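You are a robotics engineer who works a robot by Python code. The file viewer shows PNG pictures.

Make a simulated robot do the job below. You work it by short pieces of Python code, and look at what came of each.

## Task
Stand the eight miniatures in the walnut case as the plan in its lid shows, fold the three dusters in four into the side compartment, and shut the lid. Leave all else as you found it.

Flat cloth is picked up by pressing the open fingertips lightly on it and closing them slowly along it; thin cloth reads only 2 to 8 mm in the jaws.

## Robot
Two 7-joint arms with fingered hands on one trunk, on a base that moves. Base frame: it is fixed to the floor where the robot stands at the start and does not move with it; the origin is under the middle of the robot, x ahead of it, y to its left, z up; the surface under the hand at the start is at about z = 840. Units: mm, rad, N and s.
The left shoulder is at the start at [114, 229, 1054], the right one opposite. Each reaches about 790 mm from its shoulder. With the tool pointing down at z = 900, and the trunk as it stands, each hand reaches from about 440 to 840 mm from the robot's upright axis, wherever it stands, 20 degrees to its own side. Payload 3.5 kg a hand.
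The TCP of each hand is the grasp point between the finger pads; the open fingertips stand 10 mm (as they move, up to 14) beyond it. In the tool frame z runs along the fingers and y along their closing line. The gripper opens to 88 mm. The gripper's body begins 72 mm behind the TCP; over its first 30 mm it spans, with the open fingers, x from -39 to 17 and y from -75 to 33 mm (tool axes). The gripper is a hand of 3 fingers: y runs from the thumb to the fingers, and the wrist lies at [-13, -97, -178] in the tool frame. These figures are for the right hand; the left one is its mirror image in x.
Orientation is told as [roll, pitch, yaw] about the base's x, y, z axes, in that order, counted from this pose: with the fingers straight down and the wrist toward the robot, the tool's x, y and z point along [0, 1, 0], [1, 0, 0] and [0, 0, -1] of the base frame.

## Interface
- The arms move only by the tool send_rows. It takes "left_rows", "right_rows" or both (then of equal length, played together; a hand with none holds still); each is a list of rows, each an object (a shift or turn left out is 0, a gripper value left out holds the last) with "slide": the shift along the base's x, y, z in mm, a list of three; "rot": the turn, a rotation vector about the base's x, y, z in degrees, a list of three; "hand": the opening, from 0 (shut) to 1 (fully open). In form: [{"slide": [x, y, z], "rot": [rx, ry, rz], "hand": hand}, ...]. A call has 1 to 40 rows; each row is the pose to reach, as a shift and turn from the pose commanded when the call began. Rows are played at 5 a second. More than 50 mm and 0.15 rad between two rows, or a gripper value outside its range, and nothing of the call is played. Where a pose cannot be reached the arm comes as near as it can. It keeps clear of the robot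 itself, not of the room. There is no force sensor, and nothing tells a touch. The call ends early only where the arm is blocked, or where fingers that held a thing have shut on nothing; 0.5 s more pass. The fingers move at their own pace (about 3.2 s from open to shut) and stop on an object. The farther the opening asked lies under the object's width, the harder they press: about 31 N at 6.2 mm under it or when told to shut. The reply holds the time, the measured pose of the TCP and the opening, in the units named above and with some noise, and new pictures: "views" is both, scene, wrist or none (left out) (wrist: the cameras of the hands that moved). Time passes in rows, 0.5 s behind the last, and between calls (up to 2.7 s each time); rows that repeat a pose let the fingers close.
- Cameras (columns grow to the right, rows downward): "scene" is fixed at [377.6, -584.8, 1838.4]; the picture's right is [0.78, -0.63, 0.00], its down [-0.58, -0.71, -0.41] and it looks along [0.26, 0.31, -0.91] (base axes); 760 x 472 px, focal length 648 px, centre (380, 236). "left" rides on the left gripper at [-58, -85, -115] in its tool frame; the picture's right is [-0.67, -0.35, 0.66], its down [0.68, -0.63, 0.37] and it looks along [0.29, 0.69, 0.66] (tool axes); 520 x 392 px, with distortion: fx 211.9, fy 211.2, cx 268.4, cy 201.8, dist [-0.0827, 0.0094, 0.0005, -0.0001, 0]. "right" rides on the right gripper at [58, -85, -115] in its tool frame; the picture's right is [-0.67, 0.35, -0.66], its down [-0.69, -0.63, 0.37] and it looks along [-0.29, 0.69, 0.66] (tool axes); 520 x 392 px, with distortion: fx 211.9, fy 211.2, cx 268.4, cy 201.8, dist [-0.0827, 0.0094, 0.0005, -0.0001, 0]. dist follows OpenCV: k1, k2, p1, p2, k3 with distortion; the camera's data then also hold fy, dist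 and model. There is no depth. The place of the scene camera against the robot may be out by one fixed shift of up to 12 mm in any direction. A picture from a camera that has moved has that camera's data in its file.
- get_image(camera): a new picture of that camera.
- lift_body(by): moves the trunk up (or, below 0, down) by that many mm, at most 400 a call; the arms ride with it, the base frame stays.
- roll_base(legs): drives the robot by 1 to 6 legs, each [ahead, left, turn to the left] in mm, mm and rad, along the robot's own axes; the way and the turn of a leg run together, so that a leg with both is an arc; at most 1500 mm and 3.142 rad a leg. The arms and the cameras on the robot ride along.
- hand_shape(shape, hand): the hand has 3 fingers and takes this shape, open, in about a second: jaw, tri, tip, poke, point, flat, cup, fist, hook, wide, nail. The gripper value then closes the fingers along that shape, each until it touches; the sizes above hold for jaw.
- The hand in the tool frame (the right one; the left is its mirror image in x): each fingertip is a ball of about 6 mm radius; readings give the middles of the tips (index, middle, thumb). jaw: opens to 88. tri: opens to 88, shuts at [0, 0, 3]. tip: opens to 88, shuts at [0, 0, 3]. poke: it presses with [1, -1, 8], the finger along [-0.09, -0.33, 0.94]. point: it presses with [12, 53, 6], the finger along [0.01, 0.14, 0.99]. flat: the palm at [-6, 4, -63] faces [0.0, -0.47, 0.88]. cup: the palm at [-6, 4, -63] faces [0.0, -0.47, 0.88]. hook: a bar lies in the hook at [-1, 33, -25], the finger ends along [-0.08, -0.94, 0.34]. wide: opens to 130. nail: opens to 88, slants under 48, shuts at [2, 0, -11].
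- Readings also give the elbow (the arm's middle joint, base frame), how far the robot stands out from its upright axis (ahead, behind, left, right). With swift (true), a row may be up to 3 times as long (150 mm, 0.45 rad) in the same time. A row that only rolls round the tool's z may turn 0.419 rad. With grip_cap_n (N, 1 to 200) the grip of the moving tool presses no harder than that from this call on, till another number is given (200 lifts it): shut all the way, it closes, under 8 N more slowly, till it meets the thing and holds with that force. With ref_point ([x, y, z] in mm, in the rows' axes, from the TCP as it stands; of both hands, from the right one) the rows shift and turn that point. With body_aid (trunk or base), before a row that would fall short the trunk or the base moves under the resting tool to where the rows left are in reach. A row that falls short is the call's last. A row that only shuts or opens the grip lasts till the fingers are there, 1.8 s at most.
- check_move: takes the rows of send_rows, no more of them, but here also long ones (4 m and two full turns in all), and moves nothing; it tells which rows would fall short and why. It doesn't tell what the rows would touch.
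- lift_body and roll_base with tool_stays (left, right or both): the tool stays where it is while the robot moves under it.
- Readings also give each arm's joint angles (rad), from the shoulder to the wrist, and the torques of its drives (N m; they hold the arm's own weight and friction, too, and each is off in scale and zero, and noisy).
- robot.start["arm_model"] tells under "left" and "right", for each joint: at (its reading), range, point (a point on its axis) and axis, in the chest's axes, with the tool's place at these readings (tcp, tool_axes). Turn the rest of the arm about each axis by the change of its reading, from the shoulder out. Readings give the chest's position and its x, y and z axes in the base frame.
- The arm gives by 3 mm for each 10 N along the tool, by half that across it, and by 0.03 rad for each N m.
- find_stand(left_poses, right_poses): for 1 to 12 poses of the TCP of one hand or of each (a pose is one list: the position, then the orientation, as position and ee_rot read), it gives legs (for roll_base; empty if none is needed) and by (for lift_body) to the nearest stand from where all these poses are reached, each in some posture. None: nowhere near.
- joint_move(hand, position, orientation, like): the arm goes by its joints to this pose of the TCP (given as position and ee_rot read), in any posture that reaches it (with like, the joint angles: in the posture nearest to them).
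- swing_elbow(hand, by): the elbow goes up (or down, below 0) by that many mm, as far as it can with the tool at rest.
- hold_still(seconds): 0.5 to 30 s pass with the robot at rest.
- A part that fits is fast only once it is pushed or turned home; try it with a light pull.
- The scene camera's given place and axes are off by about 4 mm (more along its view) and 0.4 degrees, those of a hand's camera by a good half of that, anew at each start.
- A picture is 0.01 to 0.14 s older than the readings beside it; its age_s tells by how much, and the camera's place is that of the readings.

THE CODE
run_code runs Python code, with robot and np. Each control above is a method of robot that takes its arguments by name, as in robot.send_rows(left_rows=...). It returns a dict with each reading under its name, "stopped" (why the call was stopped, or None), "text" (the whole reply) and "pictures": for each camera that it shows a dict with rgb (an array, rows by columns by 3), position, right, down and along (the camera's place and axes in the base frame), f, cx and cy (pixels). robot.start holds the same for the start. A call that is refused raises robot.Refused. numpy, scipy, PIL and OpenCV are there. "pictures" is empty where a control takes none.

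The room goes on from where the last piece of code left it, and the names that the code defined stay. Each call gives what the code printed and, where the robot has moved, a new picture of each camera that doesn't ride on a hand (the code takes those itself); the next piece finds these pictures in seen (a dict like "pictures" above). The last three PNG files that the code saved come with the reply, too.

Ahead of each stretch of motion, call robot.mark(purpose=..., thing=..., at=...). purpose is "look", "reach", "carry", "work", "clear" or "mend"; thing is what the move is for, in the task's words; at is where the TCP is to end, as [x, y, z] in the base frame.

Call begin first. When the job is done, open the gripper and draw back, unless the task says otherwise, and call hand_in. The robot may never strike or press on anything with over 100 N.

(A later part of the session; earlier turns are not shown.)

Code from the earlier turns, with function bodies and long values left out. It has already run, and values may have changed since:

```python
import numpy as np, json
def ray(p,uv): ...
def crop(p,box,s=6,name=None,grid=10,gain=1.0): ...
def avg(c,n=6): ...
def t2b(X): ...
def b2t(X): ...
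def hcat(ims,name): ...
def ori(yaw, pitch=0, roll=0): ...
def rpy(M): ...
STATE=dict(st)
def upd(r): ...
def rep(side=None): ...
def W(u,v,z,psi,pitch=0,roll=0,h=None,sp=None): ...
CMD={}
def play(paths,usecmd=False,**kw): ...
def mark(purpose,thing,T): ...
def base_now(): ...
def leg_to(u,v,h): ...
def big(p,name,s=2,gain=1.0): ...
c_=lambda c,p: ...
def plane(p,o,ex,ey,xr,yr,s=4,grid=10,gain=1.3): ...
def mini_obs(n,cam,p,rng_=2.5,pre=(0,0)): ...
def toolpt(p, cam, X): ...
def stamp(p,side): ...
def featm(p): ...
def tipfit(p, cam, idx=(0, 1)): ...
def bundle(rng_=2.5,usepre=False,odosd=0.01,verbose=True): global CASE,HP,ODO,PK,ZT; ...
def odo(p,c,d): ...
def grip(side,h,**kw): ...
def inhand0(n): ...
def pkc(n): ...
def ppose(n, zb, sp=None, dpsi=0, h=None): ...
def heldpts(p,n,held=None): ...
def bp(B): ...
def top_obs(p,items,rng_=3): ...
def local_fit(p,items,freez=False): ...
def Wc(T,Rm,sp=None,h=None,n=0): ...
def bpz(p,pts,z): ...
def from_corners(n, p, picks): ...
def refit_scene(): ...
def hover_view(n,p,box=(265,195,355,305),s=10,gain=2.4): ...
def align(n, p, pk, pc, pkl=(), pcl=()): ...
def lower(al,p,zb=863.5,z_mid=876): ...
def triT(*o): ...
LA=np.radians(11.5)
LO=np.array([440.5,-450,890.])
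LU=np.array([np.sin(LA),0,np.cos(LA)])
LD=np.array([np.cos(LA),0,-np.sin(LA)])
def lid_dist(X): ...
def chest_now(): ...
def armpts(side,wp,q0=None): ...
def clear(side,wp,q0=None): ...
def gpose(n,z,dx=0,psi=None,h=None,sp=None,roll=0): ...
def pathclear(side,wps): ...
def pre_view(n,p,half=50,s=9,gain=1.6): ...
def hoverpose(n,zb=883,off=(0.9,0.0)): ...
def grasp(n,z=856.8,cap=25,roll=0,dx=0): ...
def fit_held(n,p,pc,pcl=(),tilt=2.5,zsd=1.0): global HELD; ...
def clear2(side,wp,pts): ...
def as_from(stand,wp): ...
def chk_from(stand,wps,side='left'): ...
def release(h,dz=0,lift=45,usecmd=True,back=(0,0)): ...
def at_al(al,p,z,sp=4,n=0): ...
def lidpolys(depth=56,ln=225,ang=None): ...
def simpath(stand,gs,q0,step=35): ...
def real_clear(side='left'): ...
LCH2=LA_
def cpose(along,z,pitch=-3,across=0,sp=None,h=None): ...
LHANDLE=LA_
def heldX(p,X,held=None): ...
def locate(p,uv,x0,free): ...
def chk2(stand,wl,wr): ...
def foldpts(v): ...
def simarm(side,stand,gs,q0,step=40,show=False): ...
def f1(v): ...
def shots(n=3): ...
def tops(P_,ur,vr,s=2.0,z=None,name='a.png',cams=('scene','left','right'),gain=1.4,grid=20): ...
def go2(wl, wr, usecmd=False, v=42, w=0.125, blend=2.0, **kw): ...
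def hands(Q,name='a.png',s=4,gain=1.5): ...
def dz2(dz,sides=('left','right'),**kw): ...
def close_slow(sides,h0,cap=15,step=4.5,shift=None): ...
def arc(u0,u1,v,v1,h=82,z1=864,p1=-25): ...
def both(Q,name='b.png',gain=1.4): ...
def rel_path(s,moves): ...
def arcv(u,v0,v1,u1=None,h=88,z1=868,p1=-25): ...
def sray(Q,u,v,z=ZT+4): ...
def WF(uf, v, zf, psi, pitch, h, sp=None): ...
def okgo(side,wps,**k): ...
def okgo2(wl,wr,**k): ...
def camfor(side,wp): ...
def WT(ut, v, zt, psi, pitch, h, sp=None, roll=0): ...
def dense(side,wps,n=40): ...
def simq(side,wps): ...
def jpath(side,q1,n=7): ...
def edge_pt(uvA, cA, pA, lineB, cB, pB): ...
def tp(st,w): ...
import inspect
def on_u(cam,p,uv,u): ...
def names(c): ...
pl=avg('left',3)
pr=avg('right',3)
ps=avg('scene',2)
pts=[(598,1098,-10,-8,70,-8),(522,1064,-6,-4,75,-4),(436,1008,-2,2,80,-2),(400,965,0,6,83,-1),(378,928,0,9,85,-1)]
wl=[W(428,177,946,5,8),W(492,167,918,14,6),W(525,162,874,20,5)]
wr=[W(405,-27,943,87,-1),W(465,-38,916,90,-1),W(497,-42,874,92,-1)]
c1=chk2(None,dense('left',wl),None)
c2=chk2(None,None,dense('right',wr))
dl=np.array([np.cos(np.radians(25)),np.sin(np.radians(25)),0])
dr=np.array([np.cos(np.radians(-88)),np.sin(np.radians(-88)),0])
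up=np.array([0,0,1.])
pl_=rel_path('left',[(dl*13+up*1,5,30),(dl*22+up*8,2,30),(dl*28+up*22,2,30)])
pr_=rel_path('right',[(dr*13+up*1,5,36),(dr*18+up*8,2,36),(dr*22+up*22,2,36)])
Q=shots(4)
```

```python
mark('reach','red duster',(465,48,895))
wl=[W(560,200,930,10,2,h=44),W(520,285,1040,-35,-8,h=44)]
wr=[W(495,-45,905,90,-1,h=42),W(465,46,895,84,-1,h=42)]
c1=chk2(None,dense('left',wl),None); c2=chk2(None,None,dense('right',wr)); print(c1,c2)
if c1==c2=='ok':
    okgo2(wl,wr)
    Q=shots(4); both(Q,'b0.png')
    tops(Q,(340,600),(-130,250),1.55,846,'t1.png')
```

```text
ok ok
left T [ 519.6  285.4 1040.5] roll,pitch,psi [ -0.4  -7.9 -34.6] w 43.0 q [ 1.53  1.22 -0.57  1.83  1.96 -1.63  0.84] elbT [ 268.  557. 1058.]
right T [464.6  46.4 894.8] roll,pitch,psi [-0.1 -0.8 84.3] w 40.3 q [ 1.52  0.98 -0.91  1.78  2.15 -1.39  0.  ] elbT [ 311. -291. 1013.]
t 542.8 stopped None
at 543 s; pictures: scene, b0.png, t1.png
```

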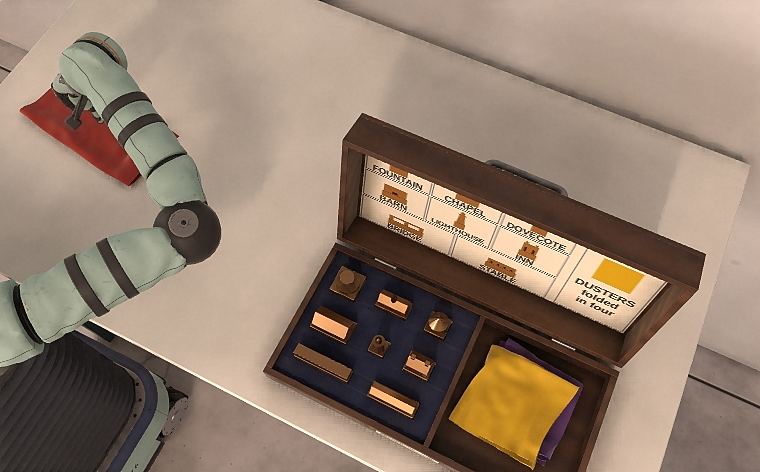

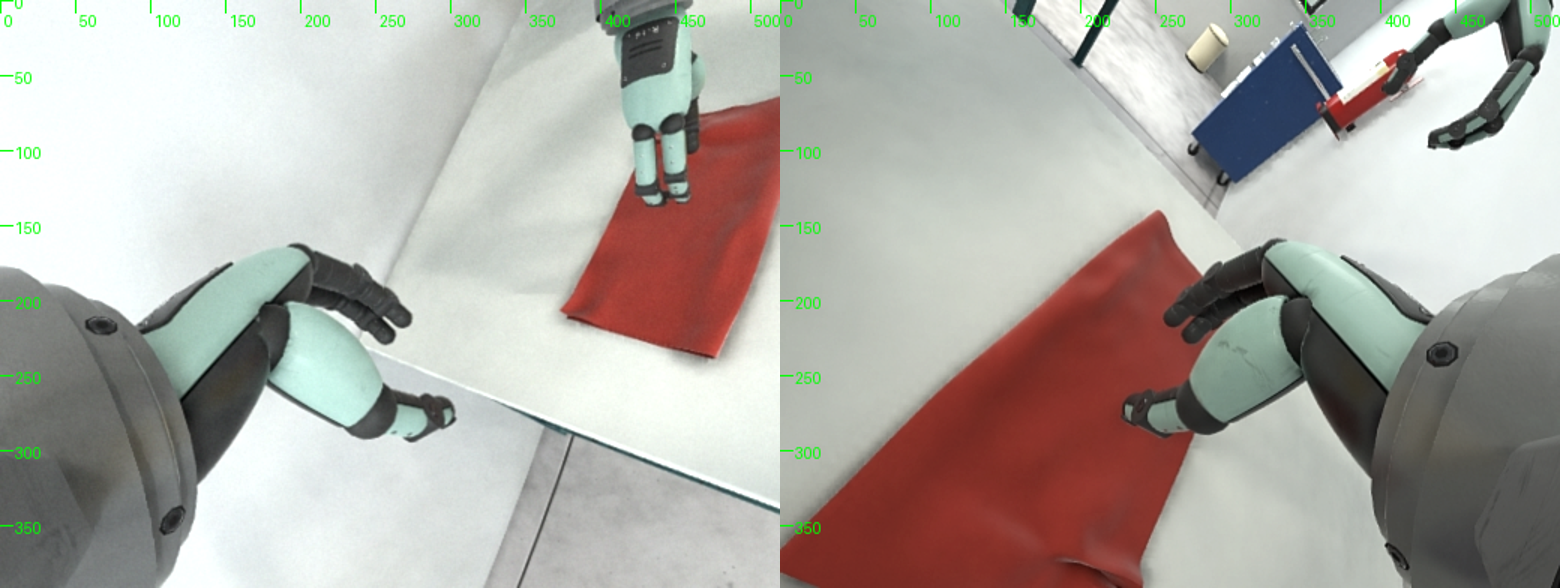

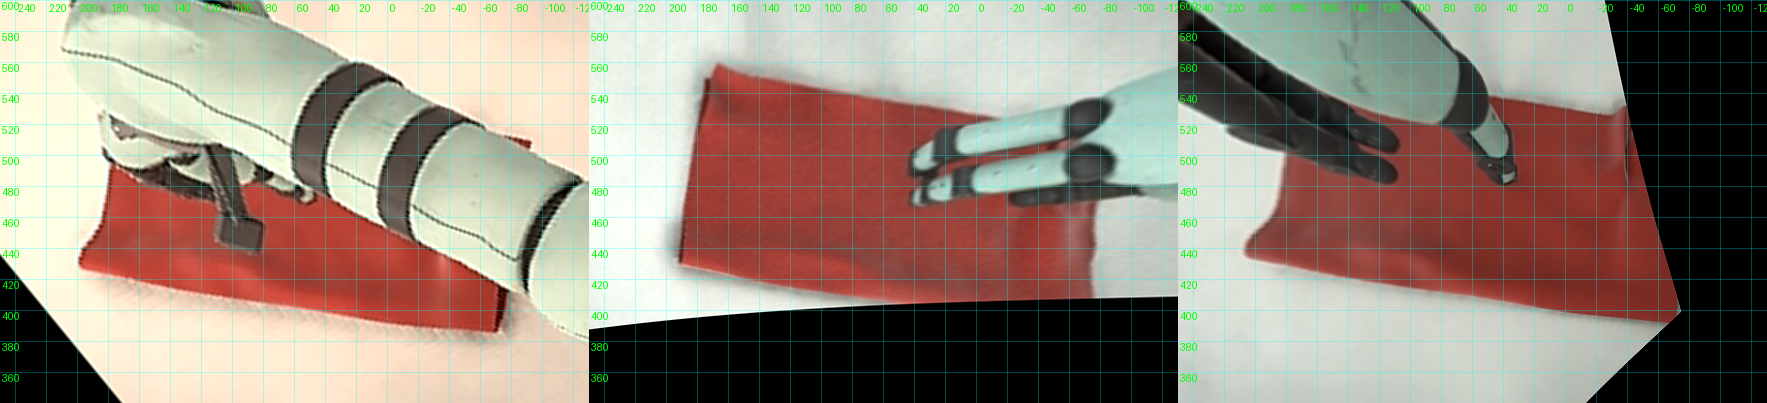

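```python
wr=[W(470,50,864,81.5,-1,h=42,sp=18),W(470,50,848.5,81.5,-1,h=42,sp=9)]
okgo('right',wr)
mark('work','red duster',(470,50,895))
close_slow(['right'],42,cap=15)
play({'right':rel_path('right',[((0,0,2),1,0),((0,0,3),2,0),((0,0,12),1,0),((0,0,45),3,0)])},True); rep()
Q=shots(3); both(Q,'b0.png')
```

```text
right T [470.3  49.7 851.2] roll,pitch,psi [-0.1 -0.7 81.2] w 41.1 q [ 1.44  0.94 -0.94  1.78  2.02 -1.3   0.01] elbT [ 309. -289.  988.]
t 544.4 stopped None
left T [ 519.5  285.4 1040.6] roll,pitch,psi [ -0.4  -7.9 -34.6] w 43.0 q [ 1.53  1.22 -0.57  1.83  1.96 -1.63  0.84] elbT [ 269.  556. 1058.]
right T [470.6  49.9 849.8] roll,pitch,psi [-0.  -1.  81.2] w 11.1 q [ 1.43  0.94 -0.94  1.78  2.02 -1.3   0.  ] elbT [ 309. -290.  987.]
t 547.3 stopped None
right [[4.7, 9.7, 2.3], [-9.3, 9.2, 0.8], [1.6, -2.6, -1.0]]
left T [ 519.5  285.4 1040.6] roll,pitch,psi [ -0.4  -7.9 -34.6] w 43.0 q [ 1.53  1.22 -0.57  1.83  1.96 -1.63  0.84] elbT [ 268.  557. 1058.]
right T [470.8  49.7 892.9] roll,pitch,psi [-0.1 -0.9 81.3] w 6.5 q [ 1.52  0.97 -0.92  1.78  2.11 -1.36  0.05] elbT [ 313. -288. 1013.]
t 549.2 stopped None
at 549 s; pictures: scene, b0.png
```

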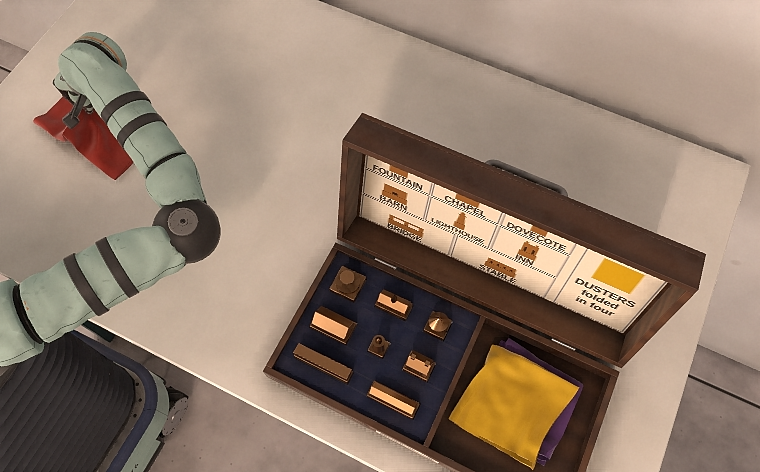

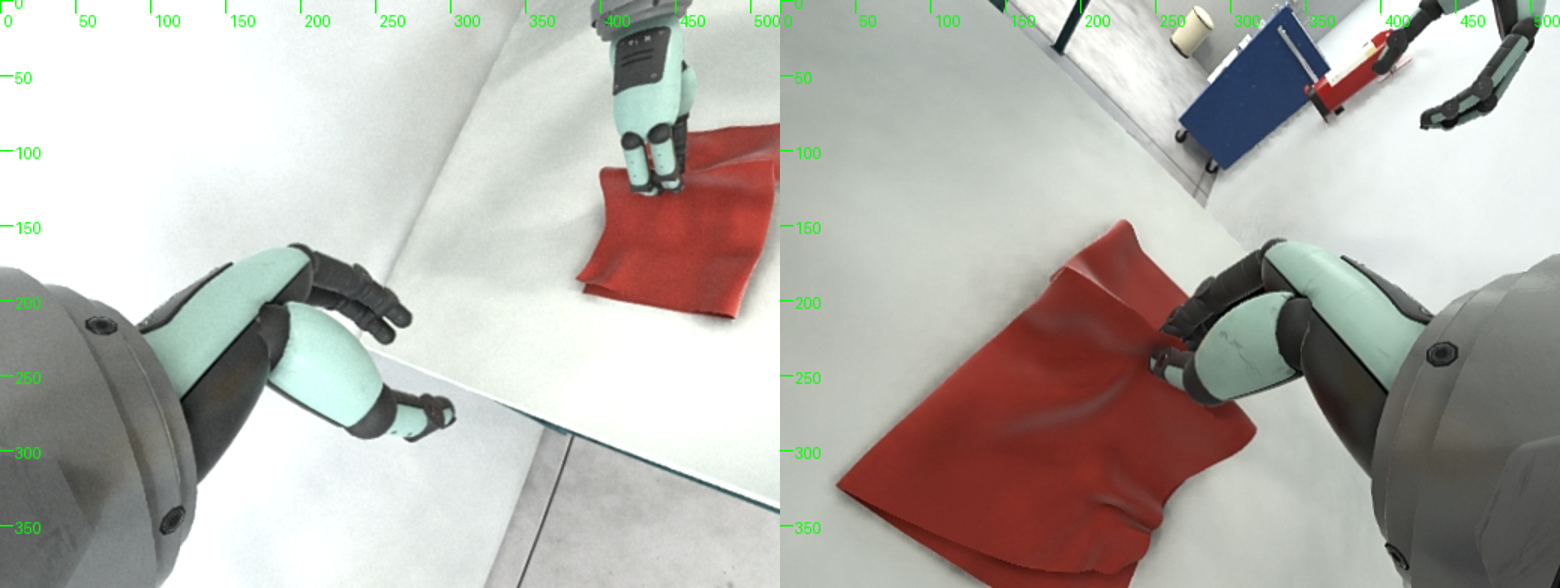

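```python
mark('work','red duster',(480,40,1040))
wr=[W(470,50,975,81,-1,sp=22),W(480,40,1040,65,-2)]
print(chk2(None,None,dense('right',wr)))
okgo('right',wr,v=30)
Q=shots(3); both(Q,'b0.png')
```

```text
ok
right T [ 480.    39.8 1040.8] roll,pitch,psi [ 0.2 -2.  65.2] w 6.5 q [ 1.86  1.07 -0.93  1.71  2.26 -1.5   0.43] elbT [ 307. -286. 1106.]
t 551.3 stopped None
at 552 s; pictures: scene, b0.png
```

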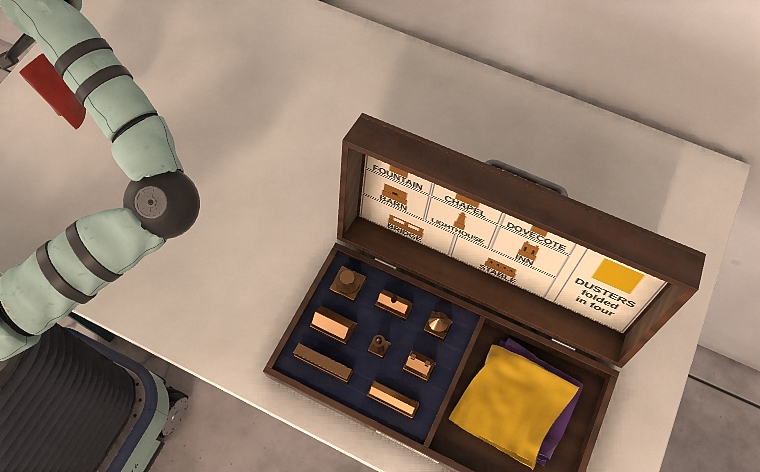

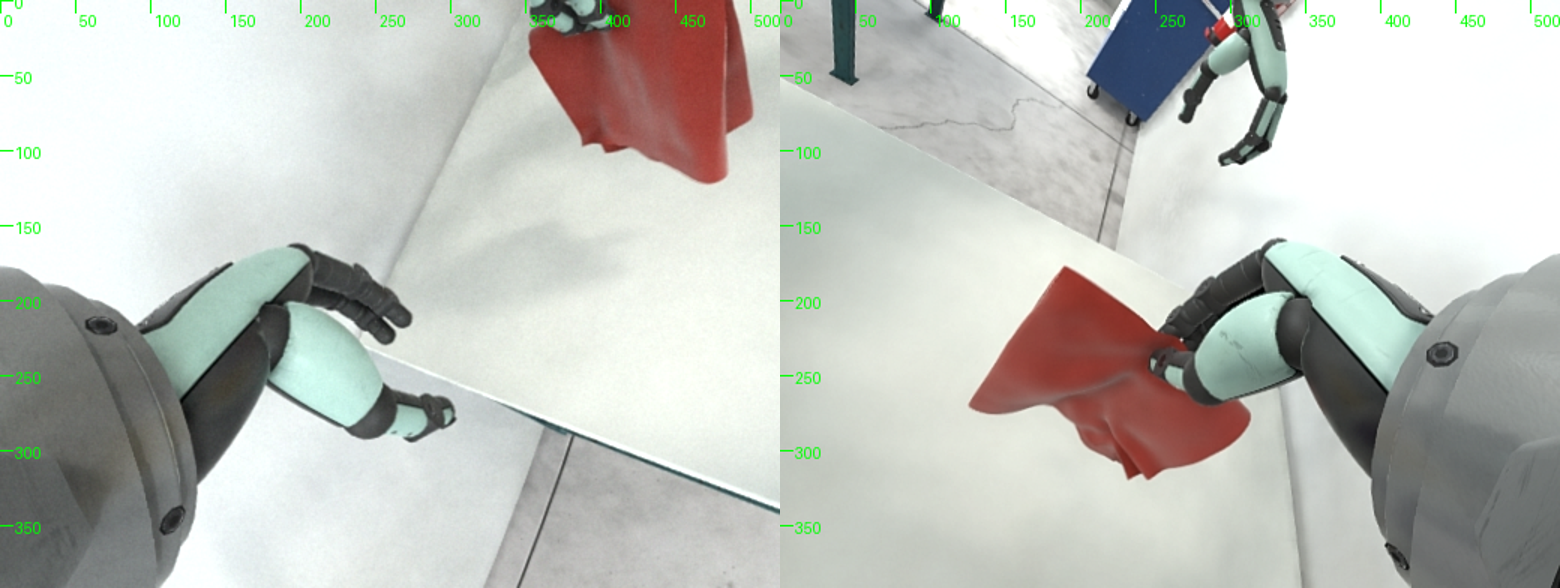

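```python
mark('carry','red duster',(263,-350,1040))
r=upd(robot.roll_base(legs=[leg_to(-280,-285,0)])); CMD.clear(); rep(); print(base_now())
wr=[W(225,-490,1075,42,-3),W(160,-700,1055,12,-3),W(148,-808,1005,0,-3),W(200,-808,972,0,-4,sp=16)]
wr2=[W(262,-808,940,0,-6),W(322,-808,912,0,-8),W(380,-808,893,0,-8)]
print(chk2(None,None,dense('right',wr+wr2))); simq('right',wr+wr2)
```

```text
left T [ 306.2 -102.3 1041.2] roll,pitch,psi [ -0.4  -7.9 -34.6] w 43.0 q [ 1.53  1.22 -0.57  1.83  1.96 -1.63  0.84] elbT [  56.  169. 1058.]
right T [ 266.5 -347.8 1041. ] roll,pitch,psi [ 0.1 -2.1 65.3] w 6.5 q [ 1.86  1.07 -0.93  1.71  2.26 -1.5   0.43] elbT [  94. -674. 1106.]
t 555.4 stopped None
(np.float64(-278.21780913132943), np.float64(-281.93520653186107), np.float64(-0.190927470835355))
ok
   [ 234. -461. 1068.] [ 1.65  1.38 -0.65  1.92  2.29 -1.65  0.71] 0.1 [  26. -749. 1098.]
   [ 186. -615. 1063.] [ 1.45  2.04 -0.7   2.04  2.41 -1.33  0.52] 0.1 [-150. -793. 1150.]
   [ 153. -766. 1024.] [ 2.11  2.3  -1.51  1.96  2.24 -1.38  0.45] 0.1 [-224. -799. 1107.]
   [ 185. -808.  981.] [ 1.99  2.23 -1.6   1.84  2.13 -1.12  0.34] 0.0 [-207. -800. 1117.]
   [ 305. -808.  920.] [ 1.67  1.87 -1.53  1.55  2.04 -0.76  0.23] 0.0 [ -98. -799. 1118.]
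   [ 380. -808.  893.] [ 1.43  1.58 -1.21  1.21  2.01 -0.82  0.17] 0.0 [ -25. -785. 1074.]
at 556 s; pictures: scene
```

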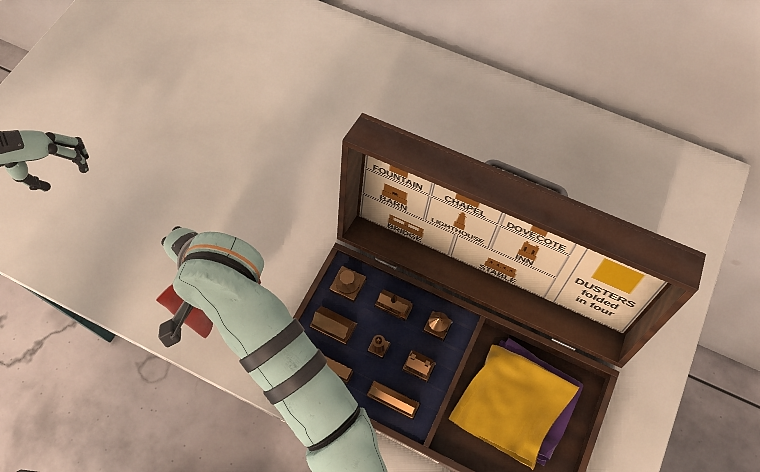

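```python
mark('carry','red duster',(372,-800,894))
wr=[W(225,-490,1075,42,-3),W(160,-700,1055,12,-3),W(148,-800,1005,0,-3),W(200,-800,972,0,-4,sp=16)]
okgo('right',wr,v=36)
Q=shots(2); both(Q,'b0.png')
```

```text
right T [ 200.1 -799.6  971.7] roll,pitch,psi [ 0.2 -3.9  0.1] w 6.5 q [ 1.56  2.21 -1.3   1.85  2.18 -0.95  0.28] elbT [-200. -793. 1147.]
t 560.8 stopped None
at 561 s; pictures: scene, b0.png
```

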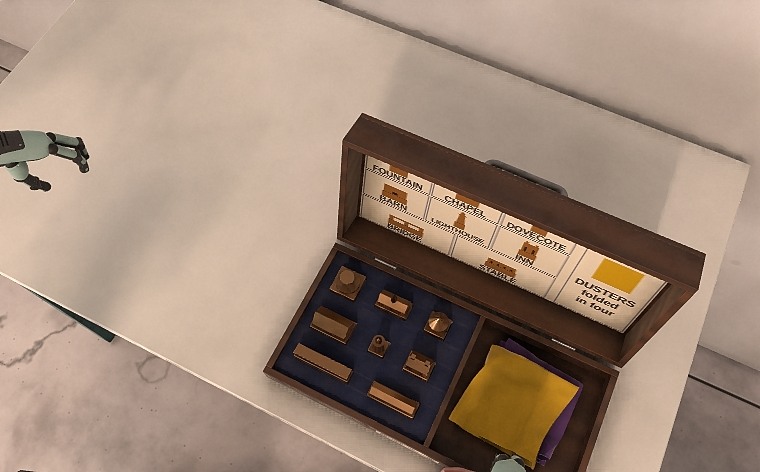

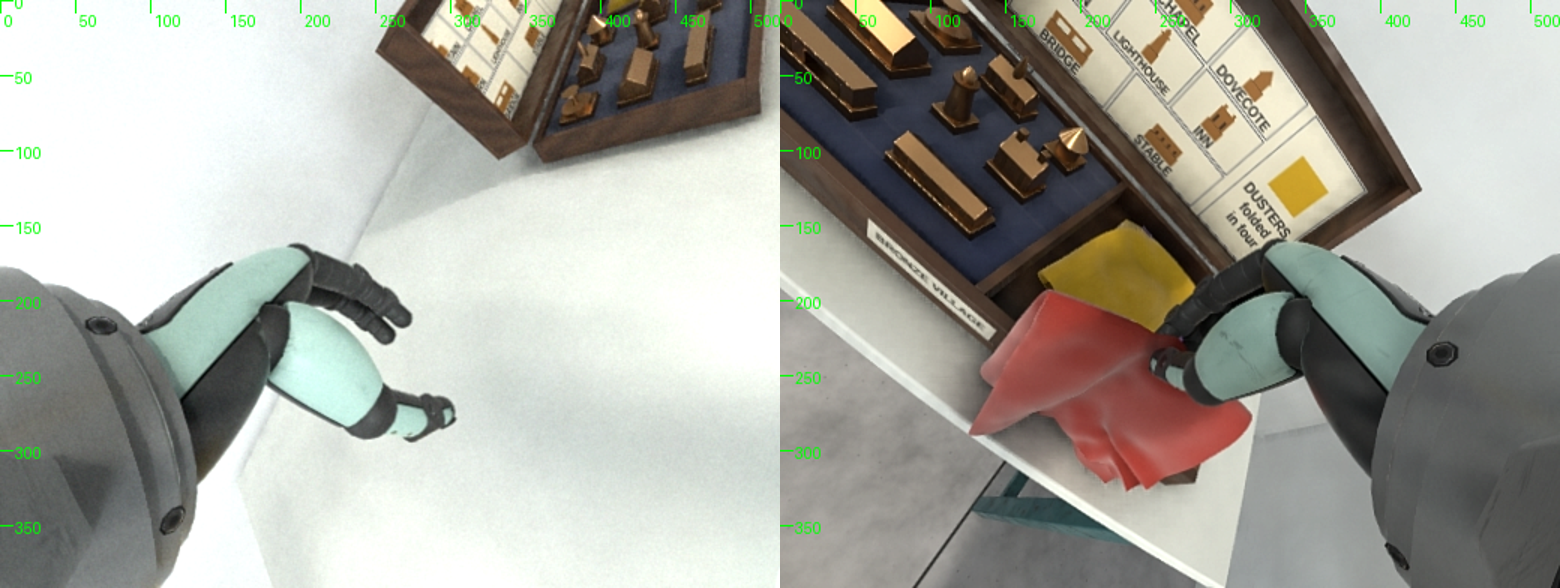

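```python
wr2=[W(262,-800,942,0,-6),W(320,-800,916,0,-8),W(354,-800,900,0,-8),W(374,-800,893,0,-8)]
okgo('right',wr2,v=16)
pr=avg('right',3); ps=avg('scene',3)
crop(pr,(0,130,380,392),3,'c1.png',20,1.7)
crop(ps,(430,320,620,472),5,'c2.png',10,1.5)
```

```text
right T [ 374.7 -799.9  892.7] roll,pitch,psi [ 0. -8. -0.] w 6.5 q [ 1.55  1.63 -1.38  1.3   2.   -0.76  0.22] elbT [ -35. -788. 1089.]
t 564.4 stopped None
at 565 s; pictures: scene, c1.png, c2.png
```

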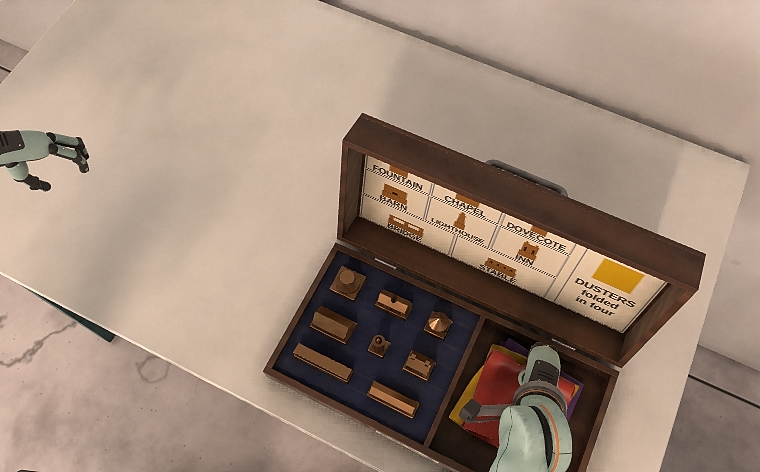

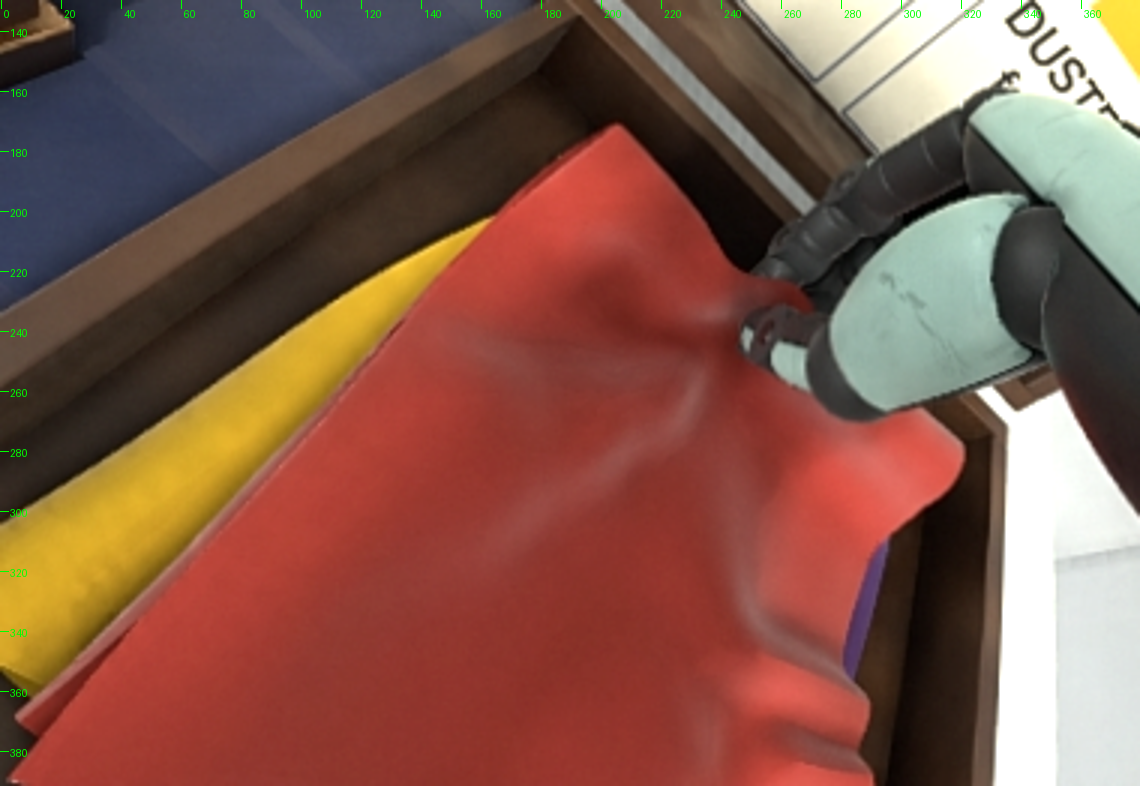

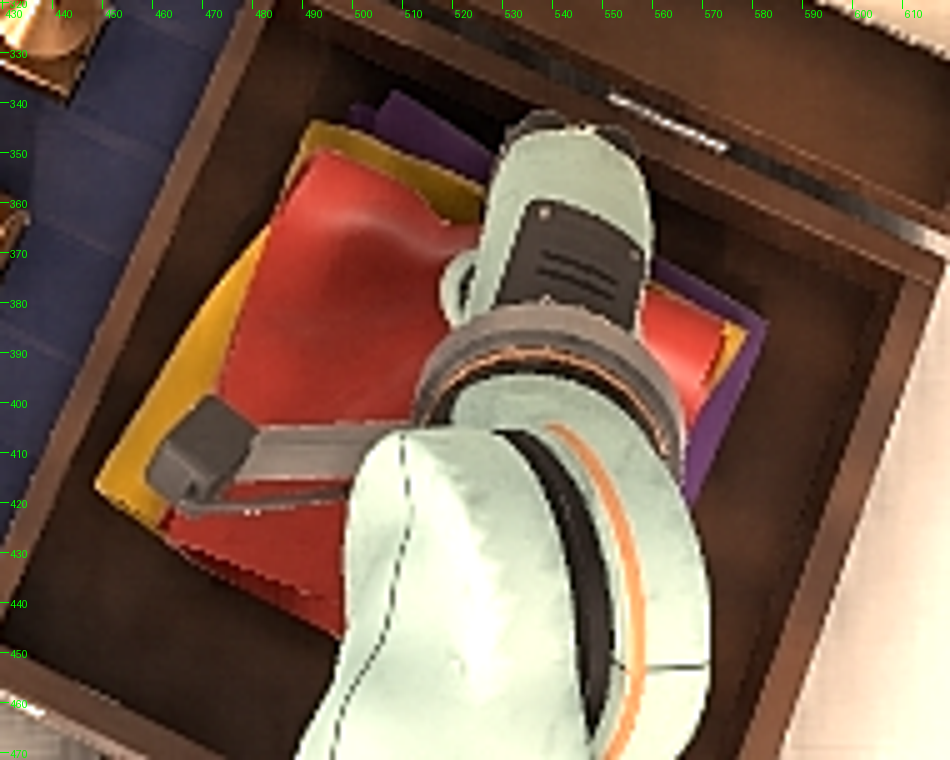

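```python
mark('clear','red duster',(372,-800,935))
play({'right':rel_path('right',[((3,0,-4),1,0),((6,0,-4),4,28),((6,0,10),2,28),((-2,0,42),2,32)])},True); rep('right'); print(STATE['right_fingertips'])
pr=avg('right',3)
crop(pr,(0,130,380,392),3,'c1.png',20,1.7)
```

```text
right T [ 372.  -800.1  935.2] roll,pitch,psi [-0.1 -8.1 -0. ] w 29.1 q [ 1.61  1.66 -1.33  1.29  2.03 -0.89  0.25] elbT [ -39. -787. 1100.]
t 567.5 stopped None
[[5.3, 22.6, 4.5], [-9.3, 22.1, 4.2], [0.2, -23.6, 3.1]]
at 567 s; pictures: scene, c1.png
```

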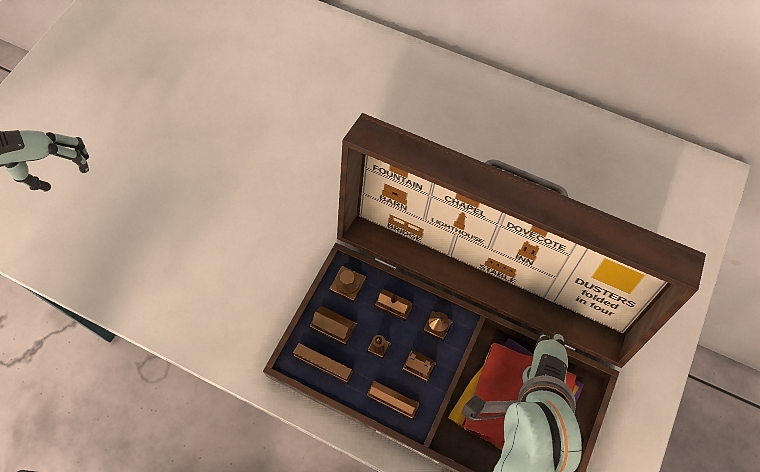

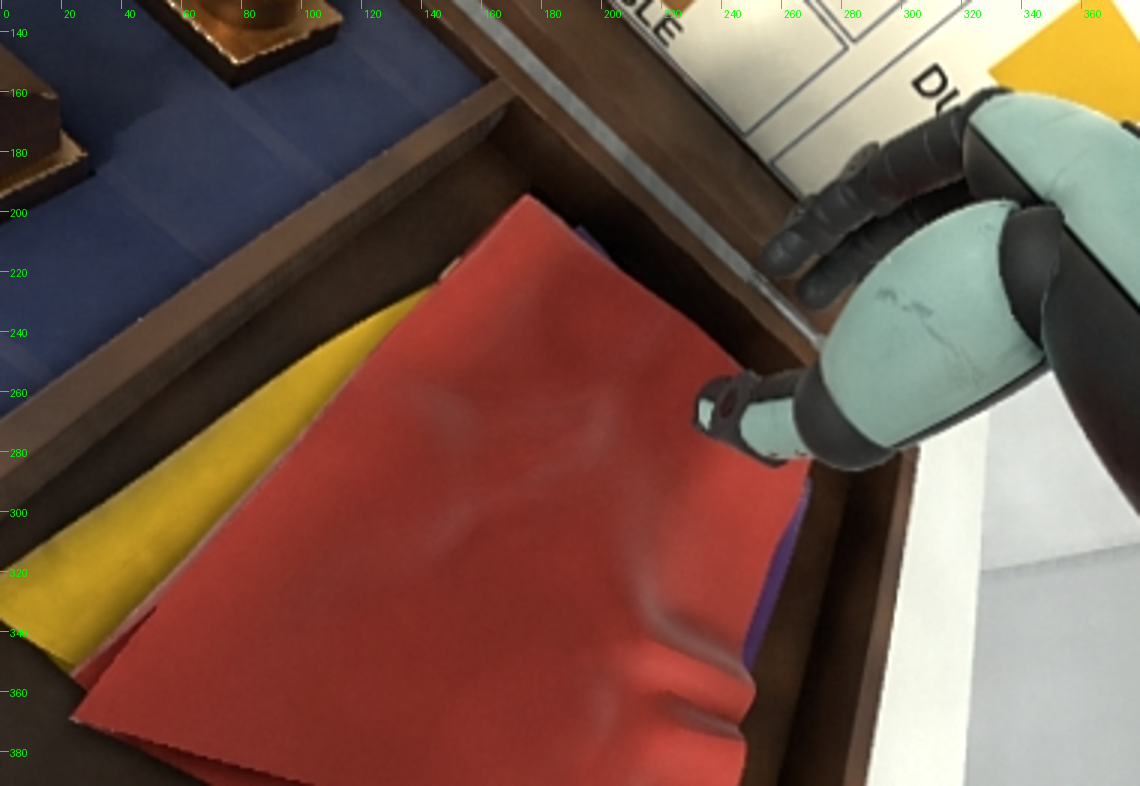

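```python
print(type(LHANDLE), LHANDLE.keys() if isinstance(LHANDLE,dict) else '')
print(type(LCH2), LCH2.keys() if isinstance(LCH2,dict) else '')
print(LA,LD,LO,LU)
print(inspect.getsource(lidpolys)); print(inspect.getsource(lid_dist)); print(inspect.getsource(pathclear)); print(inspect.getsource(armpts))
print(b2t(LHANDLE['position']),b2t(LCH2['position']))
hcat([big(LHANDLE,None,2,1.4),big(LCH2,None,2,1.4)],'c1.png')
```

```text
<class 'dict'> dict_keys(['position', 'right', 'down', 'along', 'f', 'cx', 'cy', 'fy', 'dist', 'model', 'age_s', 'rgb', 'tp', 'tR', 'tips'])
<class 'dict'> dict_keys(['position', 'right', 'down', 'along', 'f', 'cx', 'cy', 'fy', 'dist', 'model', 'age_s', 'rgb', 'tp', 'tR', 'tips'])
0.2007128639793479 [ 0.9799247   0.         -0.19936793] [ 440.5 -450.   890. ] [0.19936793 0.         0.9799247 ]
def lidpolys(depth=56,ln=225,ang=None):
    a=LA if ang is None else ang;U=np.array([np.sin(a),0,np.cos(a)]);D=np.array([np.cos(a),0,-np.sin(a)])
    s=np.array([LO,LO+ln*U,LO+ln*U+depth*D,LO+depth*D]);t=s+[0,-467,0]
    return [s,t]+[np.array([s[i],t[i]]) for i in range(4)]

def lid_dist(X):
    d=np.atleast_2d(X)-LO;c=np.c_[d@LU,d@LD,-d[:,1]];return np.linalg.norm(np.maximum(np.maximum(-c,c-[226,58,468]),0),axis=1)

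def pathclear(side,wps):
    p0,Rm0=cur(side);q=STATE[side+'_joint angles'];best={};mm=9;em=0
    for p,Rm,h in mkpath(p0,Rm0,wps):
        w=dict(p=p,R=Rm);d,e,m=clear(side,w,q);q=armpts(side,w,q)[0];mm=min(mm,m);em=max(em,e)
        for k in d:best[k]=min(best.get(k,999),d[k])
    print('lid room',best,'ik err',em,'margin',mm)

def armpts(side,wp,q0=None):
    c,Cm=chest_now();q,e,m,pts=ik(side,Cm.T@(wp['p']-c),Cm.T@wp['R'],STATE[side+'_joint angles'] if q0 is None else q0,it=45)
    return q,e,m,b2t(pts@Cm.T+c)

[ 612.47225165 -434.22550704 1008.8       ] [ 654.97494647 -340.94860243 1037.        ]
at 567 s; pictures: none, as the robot has not moved
```

```python
big(LHANDLE,'c1.png',2,1.4); big(LCH2,'c2.png',2,1.4)
ps=avg('scene',10)
crop(ps,(470,145,590,215),10,'c3.png',10,1.4)
```

```text
at 567 s; pictures: c1.png, c2.png, c3.png
```

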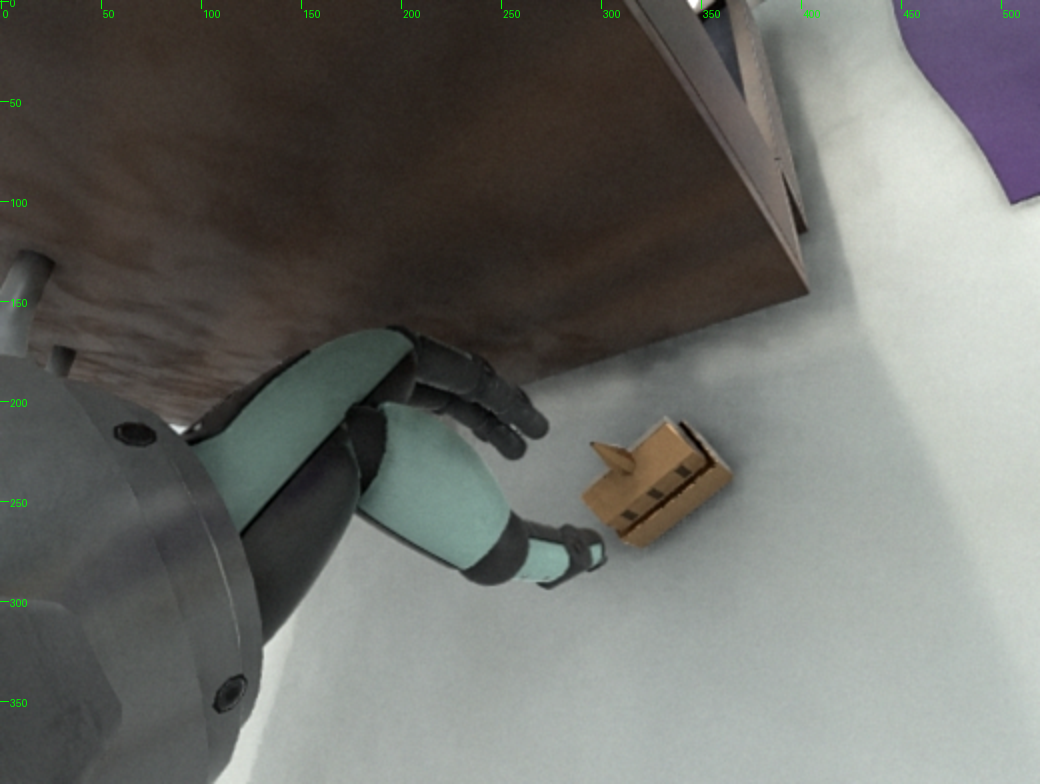

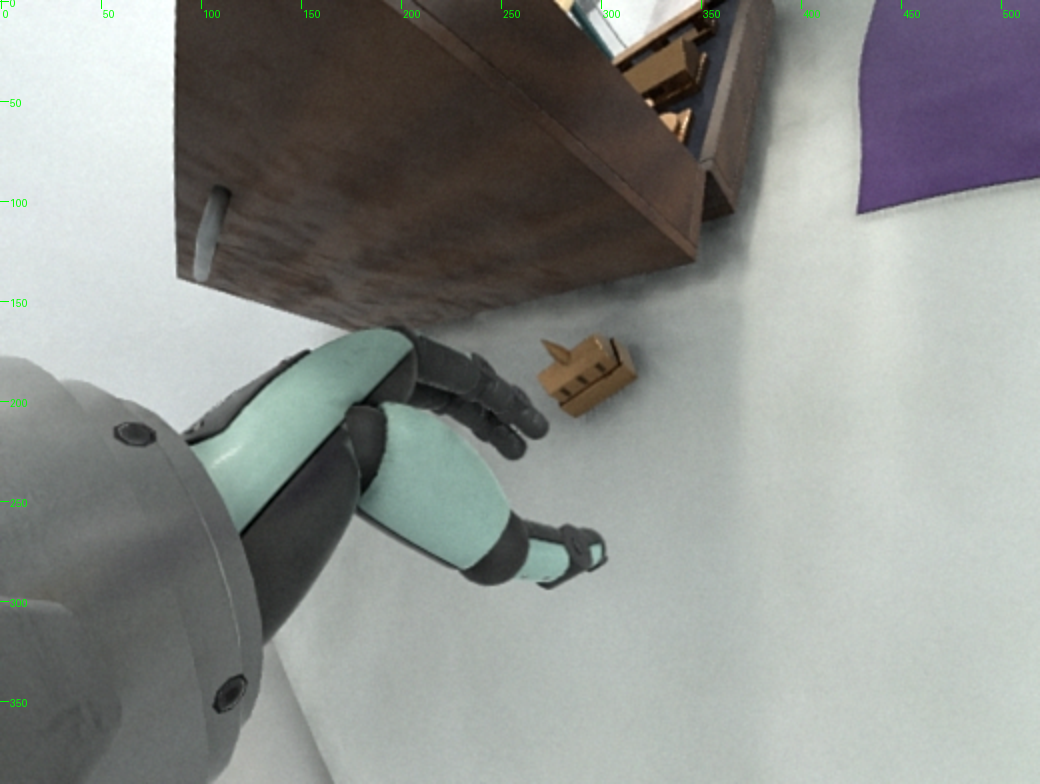

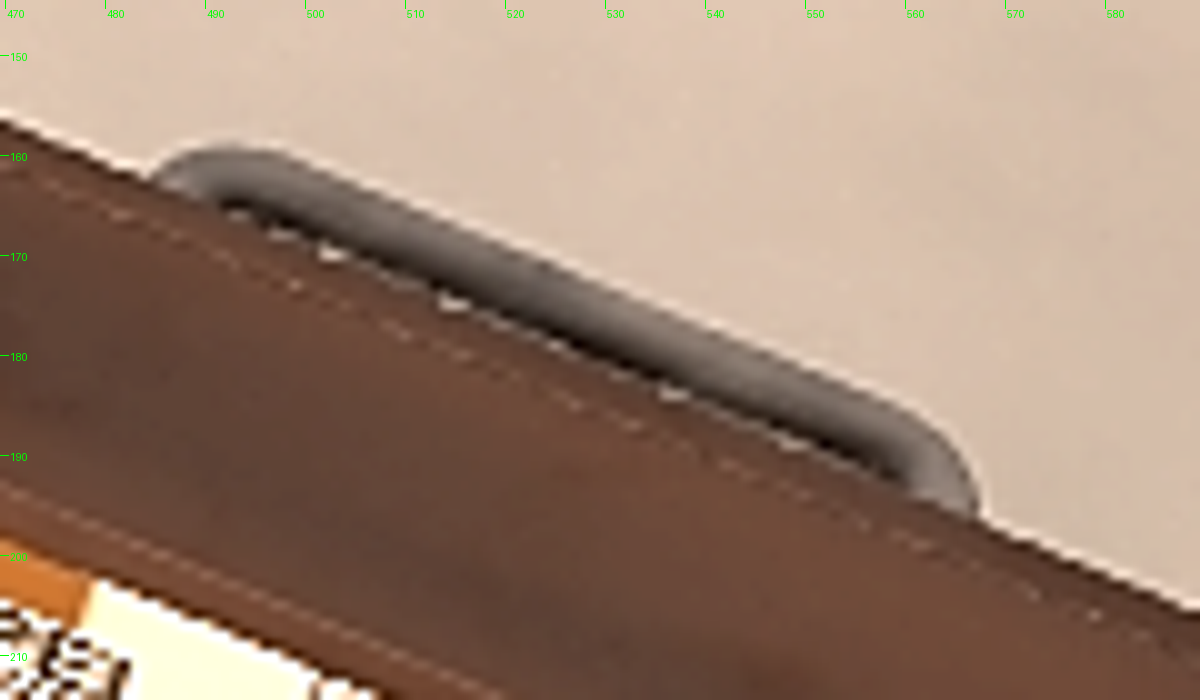

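```python
def lidc(X): 
    d_=np.array(X)-LO; return np.round([d_@LU,d_@LD,X[1]],1)
def onplane(cam,p,uv,n,c):
    q=c_(cam,p); o=b2t(np.array(q['position'])); v_=b2t(ray(q,uv)); t=(c-(o-LO)@n)/(v_@n); return o+t*v_
print('post1',triT(('left',LHANDLE,(17,130)),('left',LCH2,(111.5,94.5))))
for nm,p,uv in [('p1',LHANDLE,(17,130)),('p2',LHANDLE,(32,175)),('p1b',LCH2,(111.5,94.5)),('toprightcorner',LCH2,(88,137.5)),('botleft',LCH2,(347,130.5)),('botleft',LHANDLE,(403.5,145.5))]:
    X_=onplane('left',p,uv,LD,58); print(nm,X_.round(1),lidc(X_))
for s0 in (185,190,195,200,205):
    print(s0,[lidc(onplane('scene',ps,uv,LU,s0)) for uv in [(500,164.3),(555,187),(528,172.7),(528,178.6)]])
# lid corners in the scene picture
crop(ps,(330,100,400,160),10,'c1.png',10,1.5)
crop(ps,(660,240,720,300),10,'c2.png',10,1.5)
crop(LCH2,(80,80,130,145),12,'c3.png',5,2)
```

```text
post1 (array([ 543.8, -624.3, 1069.3]), [0.5, 0.3])
p1 [ 537.3 -643.3 1074.9] [ 200.5   58.  -643.3]
p2 [ 537.  -756.9 1073.3] [ 198.9   58.  -756.9]
p1b [ 536.6 -642.  1071.2] [ 196.7   58.  -642. ]
toprightcorner [ 541.2 -924.9 1094.2] [ 220.2   58.  -924.9]
botleft [ 495.5 -452.7  869.3] [  -9.4   58.  -452.7]
botleft [ 495.9 -450.7  871.2] [  -7.4   58.  -450.7]
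185 [array([ 185. ,  104.2, -642.8]), array([ 185. ,  103.8, -723.4]), array([ 185. ,  109.4, -682.4]), array([ 185. ,   99.3, -685.7])]
190 [array([ 190. ,   99.5, -643.2]), array([ 190. ,   99.1, -723.2]), array([ 190. ,  104.7, -682.5]), array([ 190. ,   94.6, -685.8])]
195 [array([ 195. ,   94.8, -643.6]), array([ 195. ,   94.4, -723. ]), array([ 195. ,  100. , -682.6]), array([ 195. ,   90. , -685.8])]
200 [array([ 200. ,   90.1, -644. ]), array([ 200. ,   89.7, -722.7]), array([ 200. ,   95.2, -682.7]), array([ 200. ,   85.3, -685.9])]
205 [array([ 205. ,   85.4, -644.3]), array([ 205. ,   85.1, -722.5]), array([ 205. ,   90.5, -682.7]), array([ 205. ,   80.7, -685.9])]
at 567 s; pictures: c1.png, c2.png, c3.png
```

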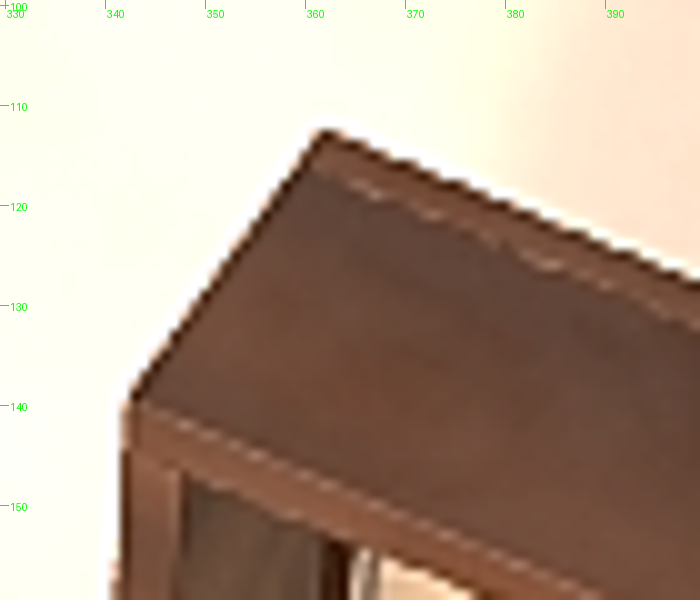

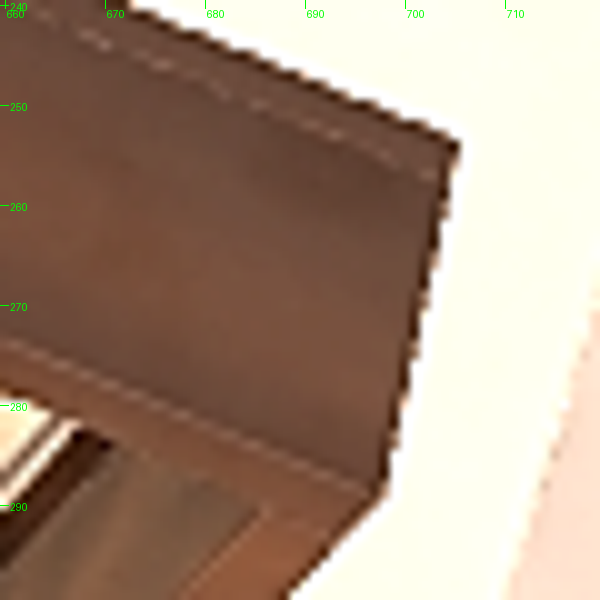

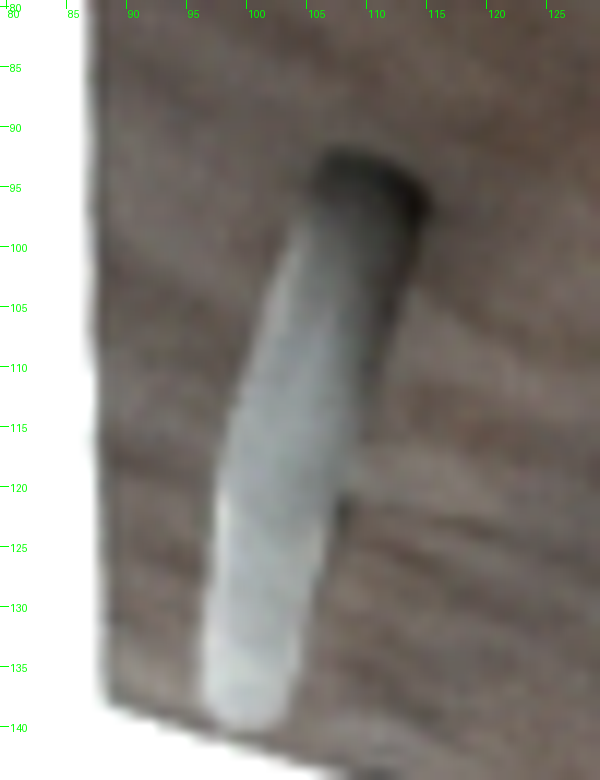

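```python
HG=np.array([440.,883.]); BAR0=np.array([571.5,1063.5])
def bar_at(a,B0=None,H_=None):
    B0=BAR0 if B0 is None else B0; H_=HG if H_ is None else H_
    c_a,s_a=np.cos(np.radians(a)),np.sin(np.radians(a)); d_=B0-H_
    return H_+np.array([c_a*d_[0]-s_a*d_[1],s_a*d_[0]+c_a*d_[1]])
def WB(b,v,pitch,h=None,dz=-8,dy=0,roll=0,sp=None):
    Rm=ori(25,pitch,roll); p=t2b([b[0],v,b[1]])-Rm@np.array([0,dy,dz])
    return dict(p=p,R=Rm,h=h,sp=sp)
poses=[]
for a in np.linspace(0,101.5,7):
    w_=WB(bar_at(a),-683,30-a*0.45); poses.append(list(map(float,w_['p']))+list(map(float,rpy(w_['R']))))
    print(bar_at(a).round(0),round(30-a*0.45))
r=robot.find_stand(right_poses=poses); print(r['text'] if isinstance(r,dict) else r)
print(chest_now())
```

```text
[ 572. 1064.] 30
[ 513. 1094.] 22
[ 449. 1106.] 15
[ 383. 1099.] 7
[ 323. 1073.] 0
[ 273. 1031.] -8
[237. 976.] -16
legs: [[300.0, 0.0, 0.0], [0.0, 0.0, 0.524]]
by: 100.0
(array([ -74.4, -345.1, 1032. ]), array([[ 8.662e-01, -4.222e-01,  2.672e-01],
       [ 4.037e-01,  9.065e-01,  1.238e-01],
       [-2.945e-01,  7.000e-04,  9.556e-01]]))
at 567 s; pictures: scene
```

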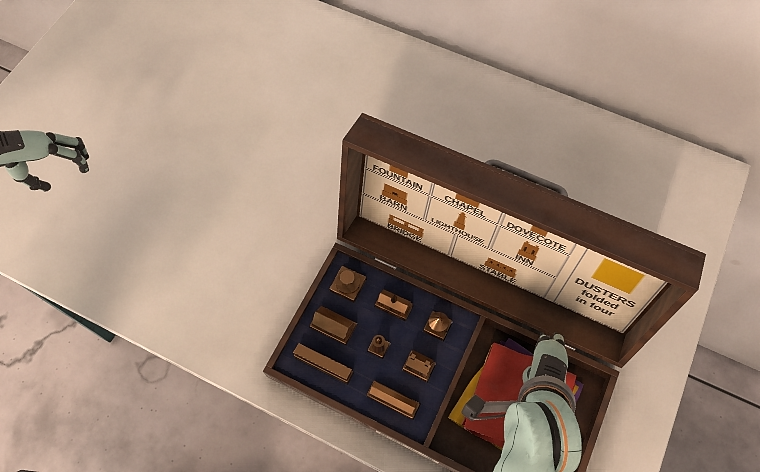

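```python
import itertools,time as _t
def evalstand(st,dz,p_end,roll=0,p_start=30,verbose=False,q0=None):
    q_=np.array([2.2,0.9,-1.2,0.9,2.1,-1.6,0.8]) if q0 is None else q0; out=[]
    for a in np.linspace(0,101.5,6):
        w_=as_from(st,WB(bar_at(a),-683,p_start+(p_end-p_start)*a/101.5,roll=roll)); w_['p']=w_['p']-[0,0,dz]
        q_,e_,m_,pts_=armpts('right',w_,q_); out.append((e_,m_,q_[3]))
        if verbose: print(round(a),q_.round(2),round(e_,1),round(m_,2))
    out=np.array(out); return out[:,0].max(),out[:,1].min(),out[:,2].min(),out[:,2].max()
t0_=_t.time(); res=[]
for u_,v_,dz,pe in itertools.product([-200,-150,-100,-50],[-450,-350,-250,-150],[0,100,200],[10,-10]):
    e_,m_,a_,b_=evalstand((u_,v_,0),dz,pe)
    if e_<2: res.append((round(min(m_,a_-0.3),2),u_,v_,dz,pe,round(m_,2),round(a_,2),round(b_,2)))
    if _t.time()-t0_>50: print('cut');break
res.sort(reverse=True); 
for x_ in res[:25]: print(x_)
print(_t.time()-t0_)
```

```text
(np.float64(0.07), -100, -250, 200, 10, np.float64(0.12), np.float64(0.37), np.float64(2.4))
(np.float64(0.06), -100, -250, 200, -10, np.float64(0.06), np.float64(0.37), np.float64(2.45))
(np.float64(0.04), -50, -150, 200, 10, np.float64(0.16), np.float64(0.34), np.float64(2.13))
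(np.float64(0.02), -50, -250, 200, 10, np.float64(0.02), np.float64(1.01), np.float64(2.49))
2.674140214920044
at 567 s; pictures: none, as the robot has not moved
```

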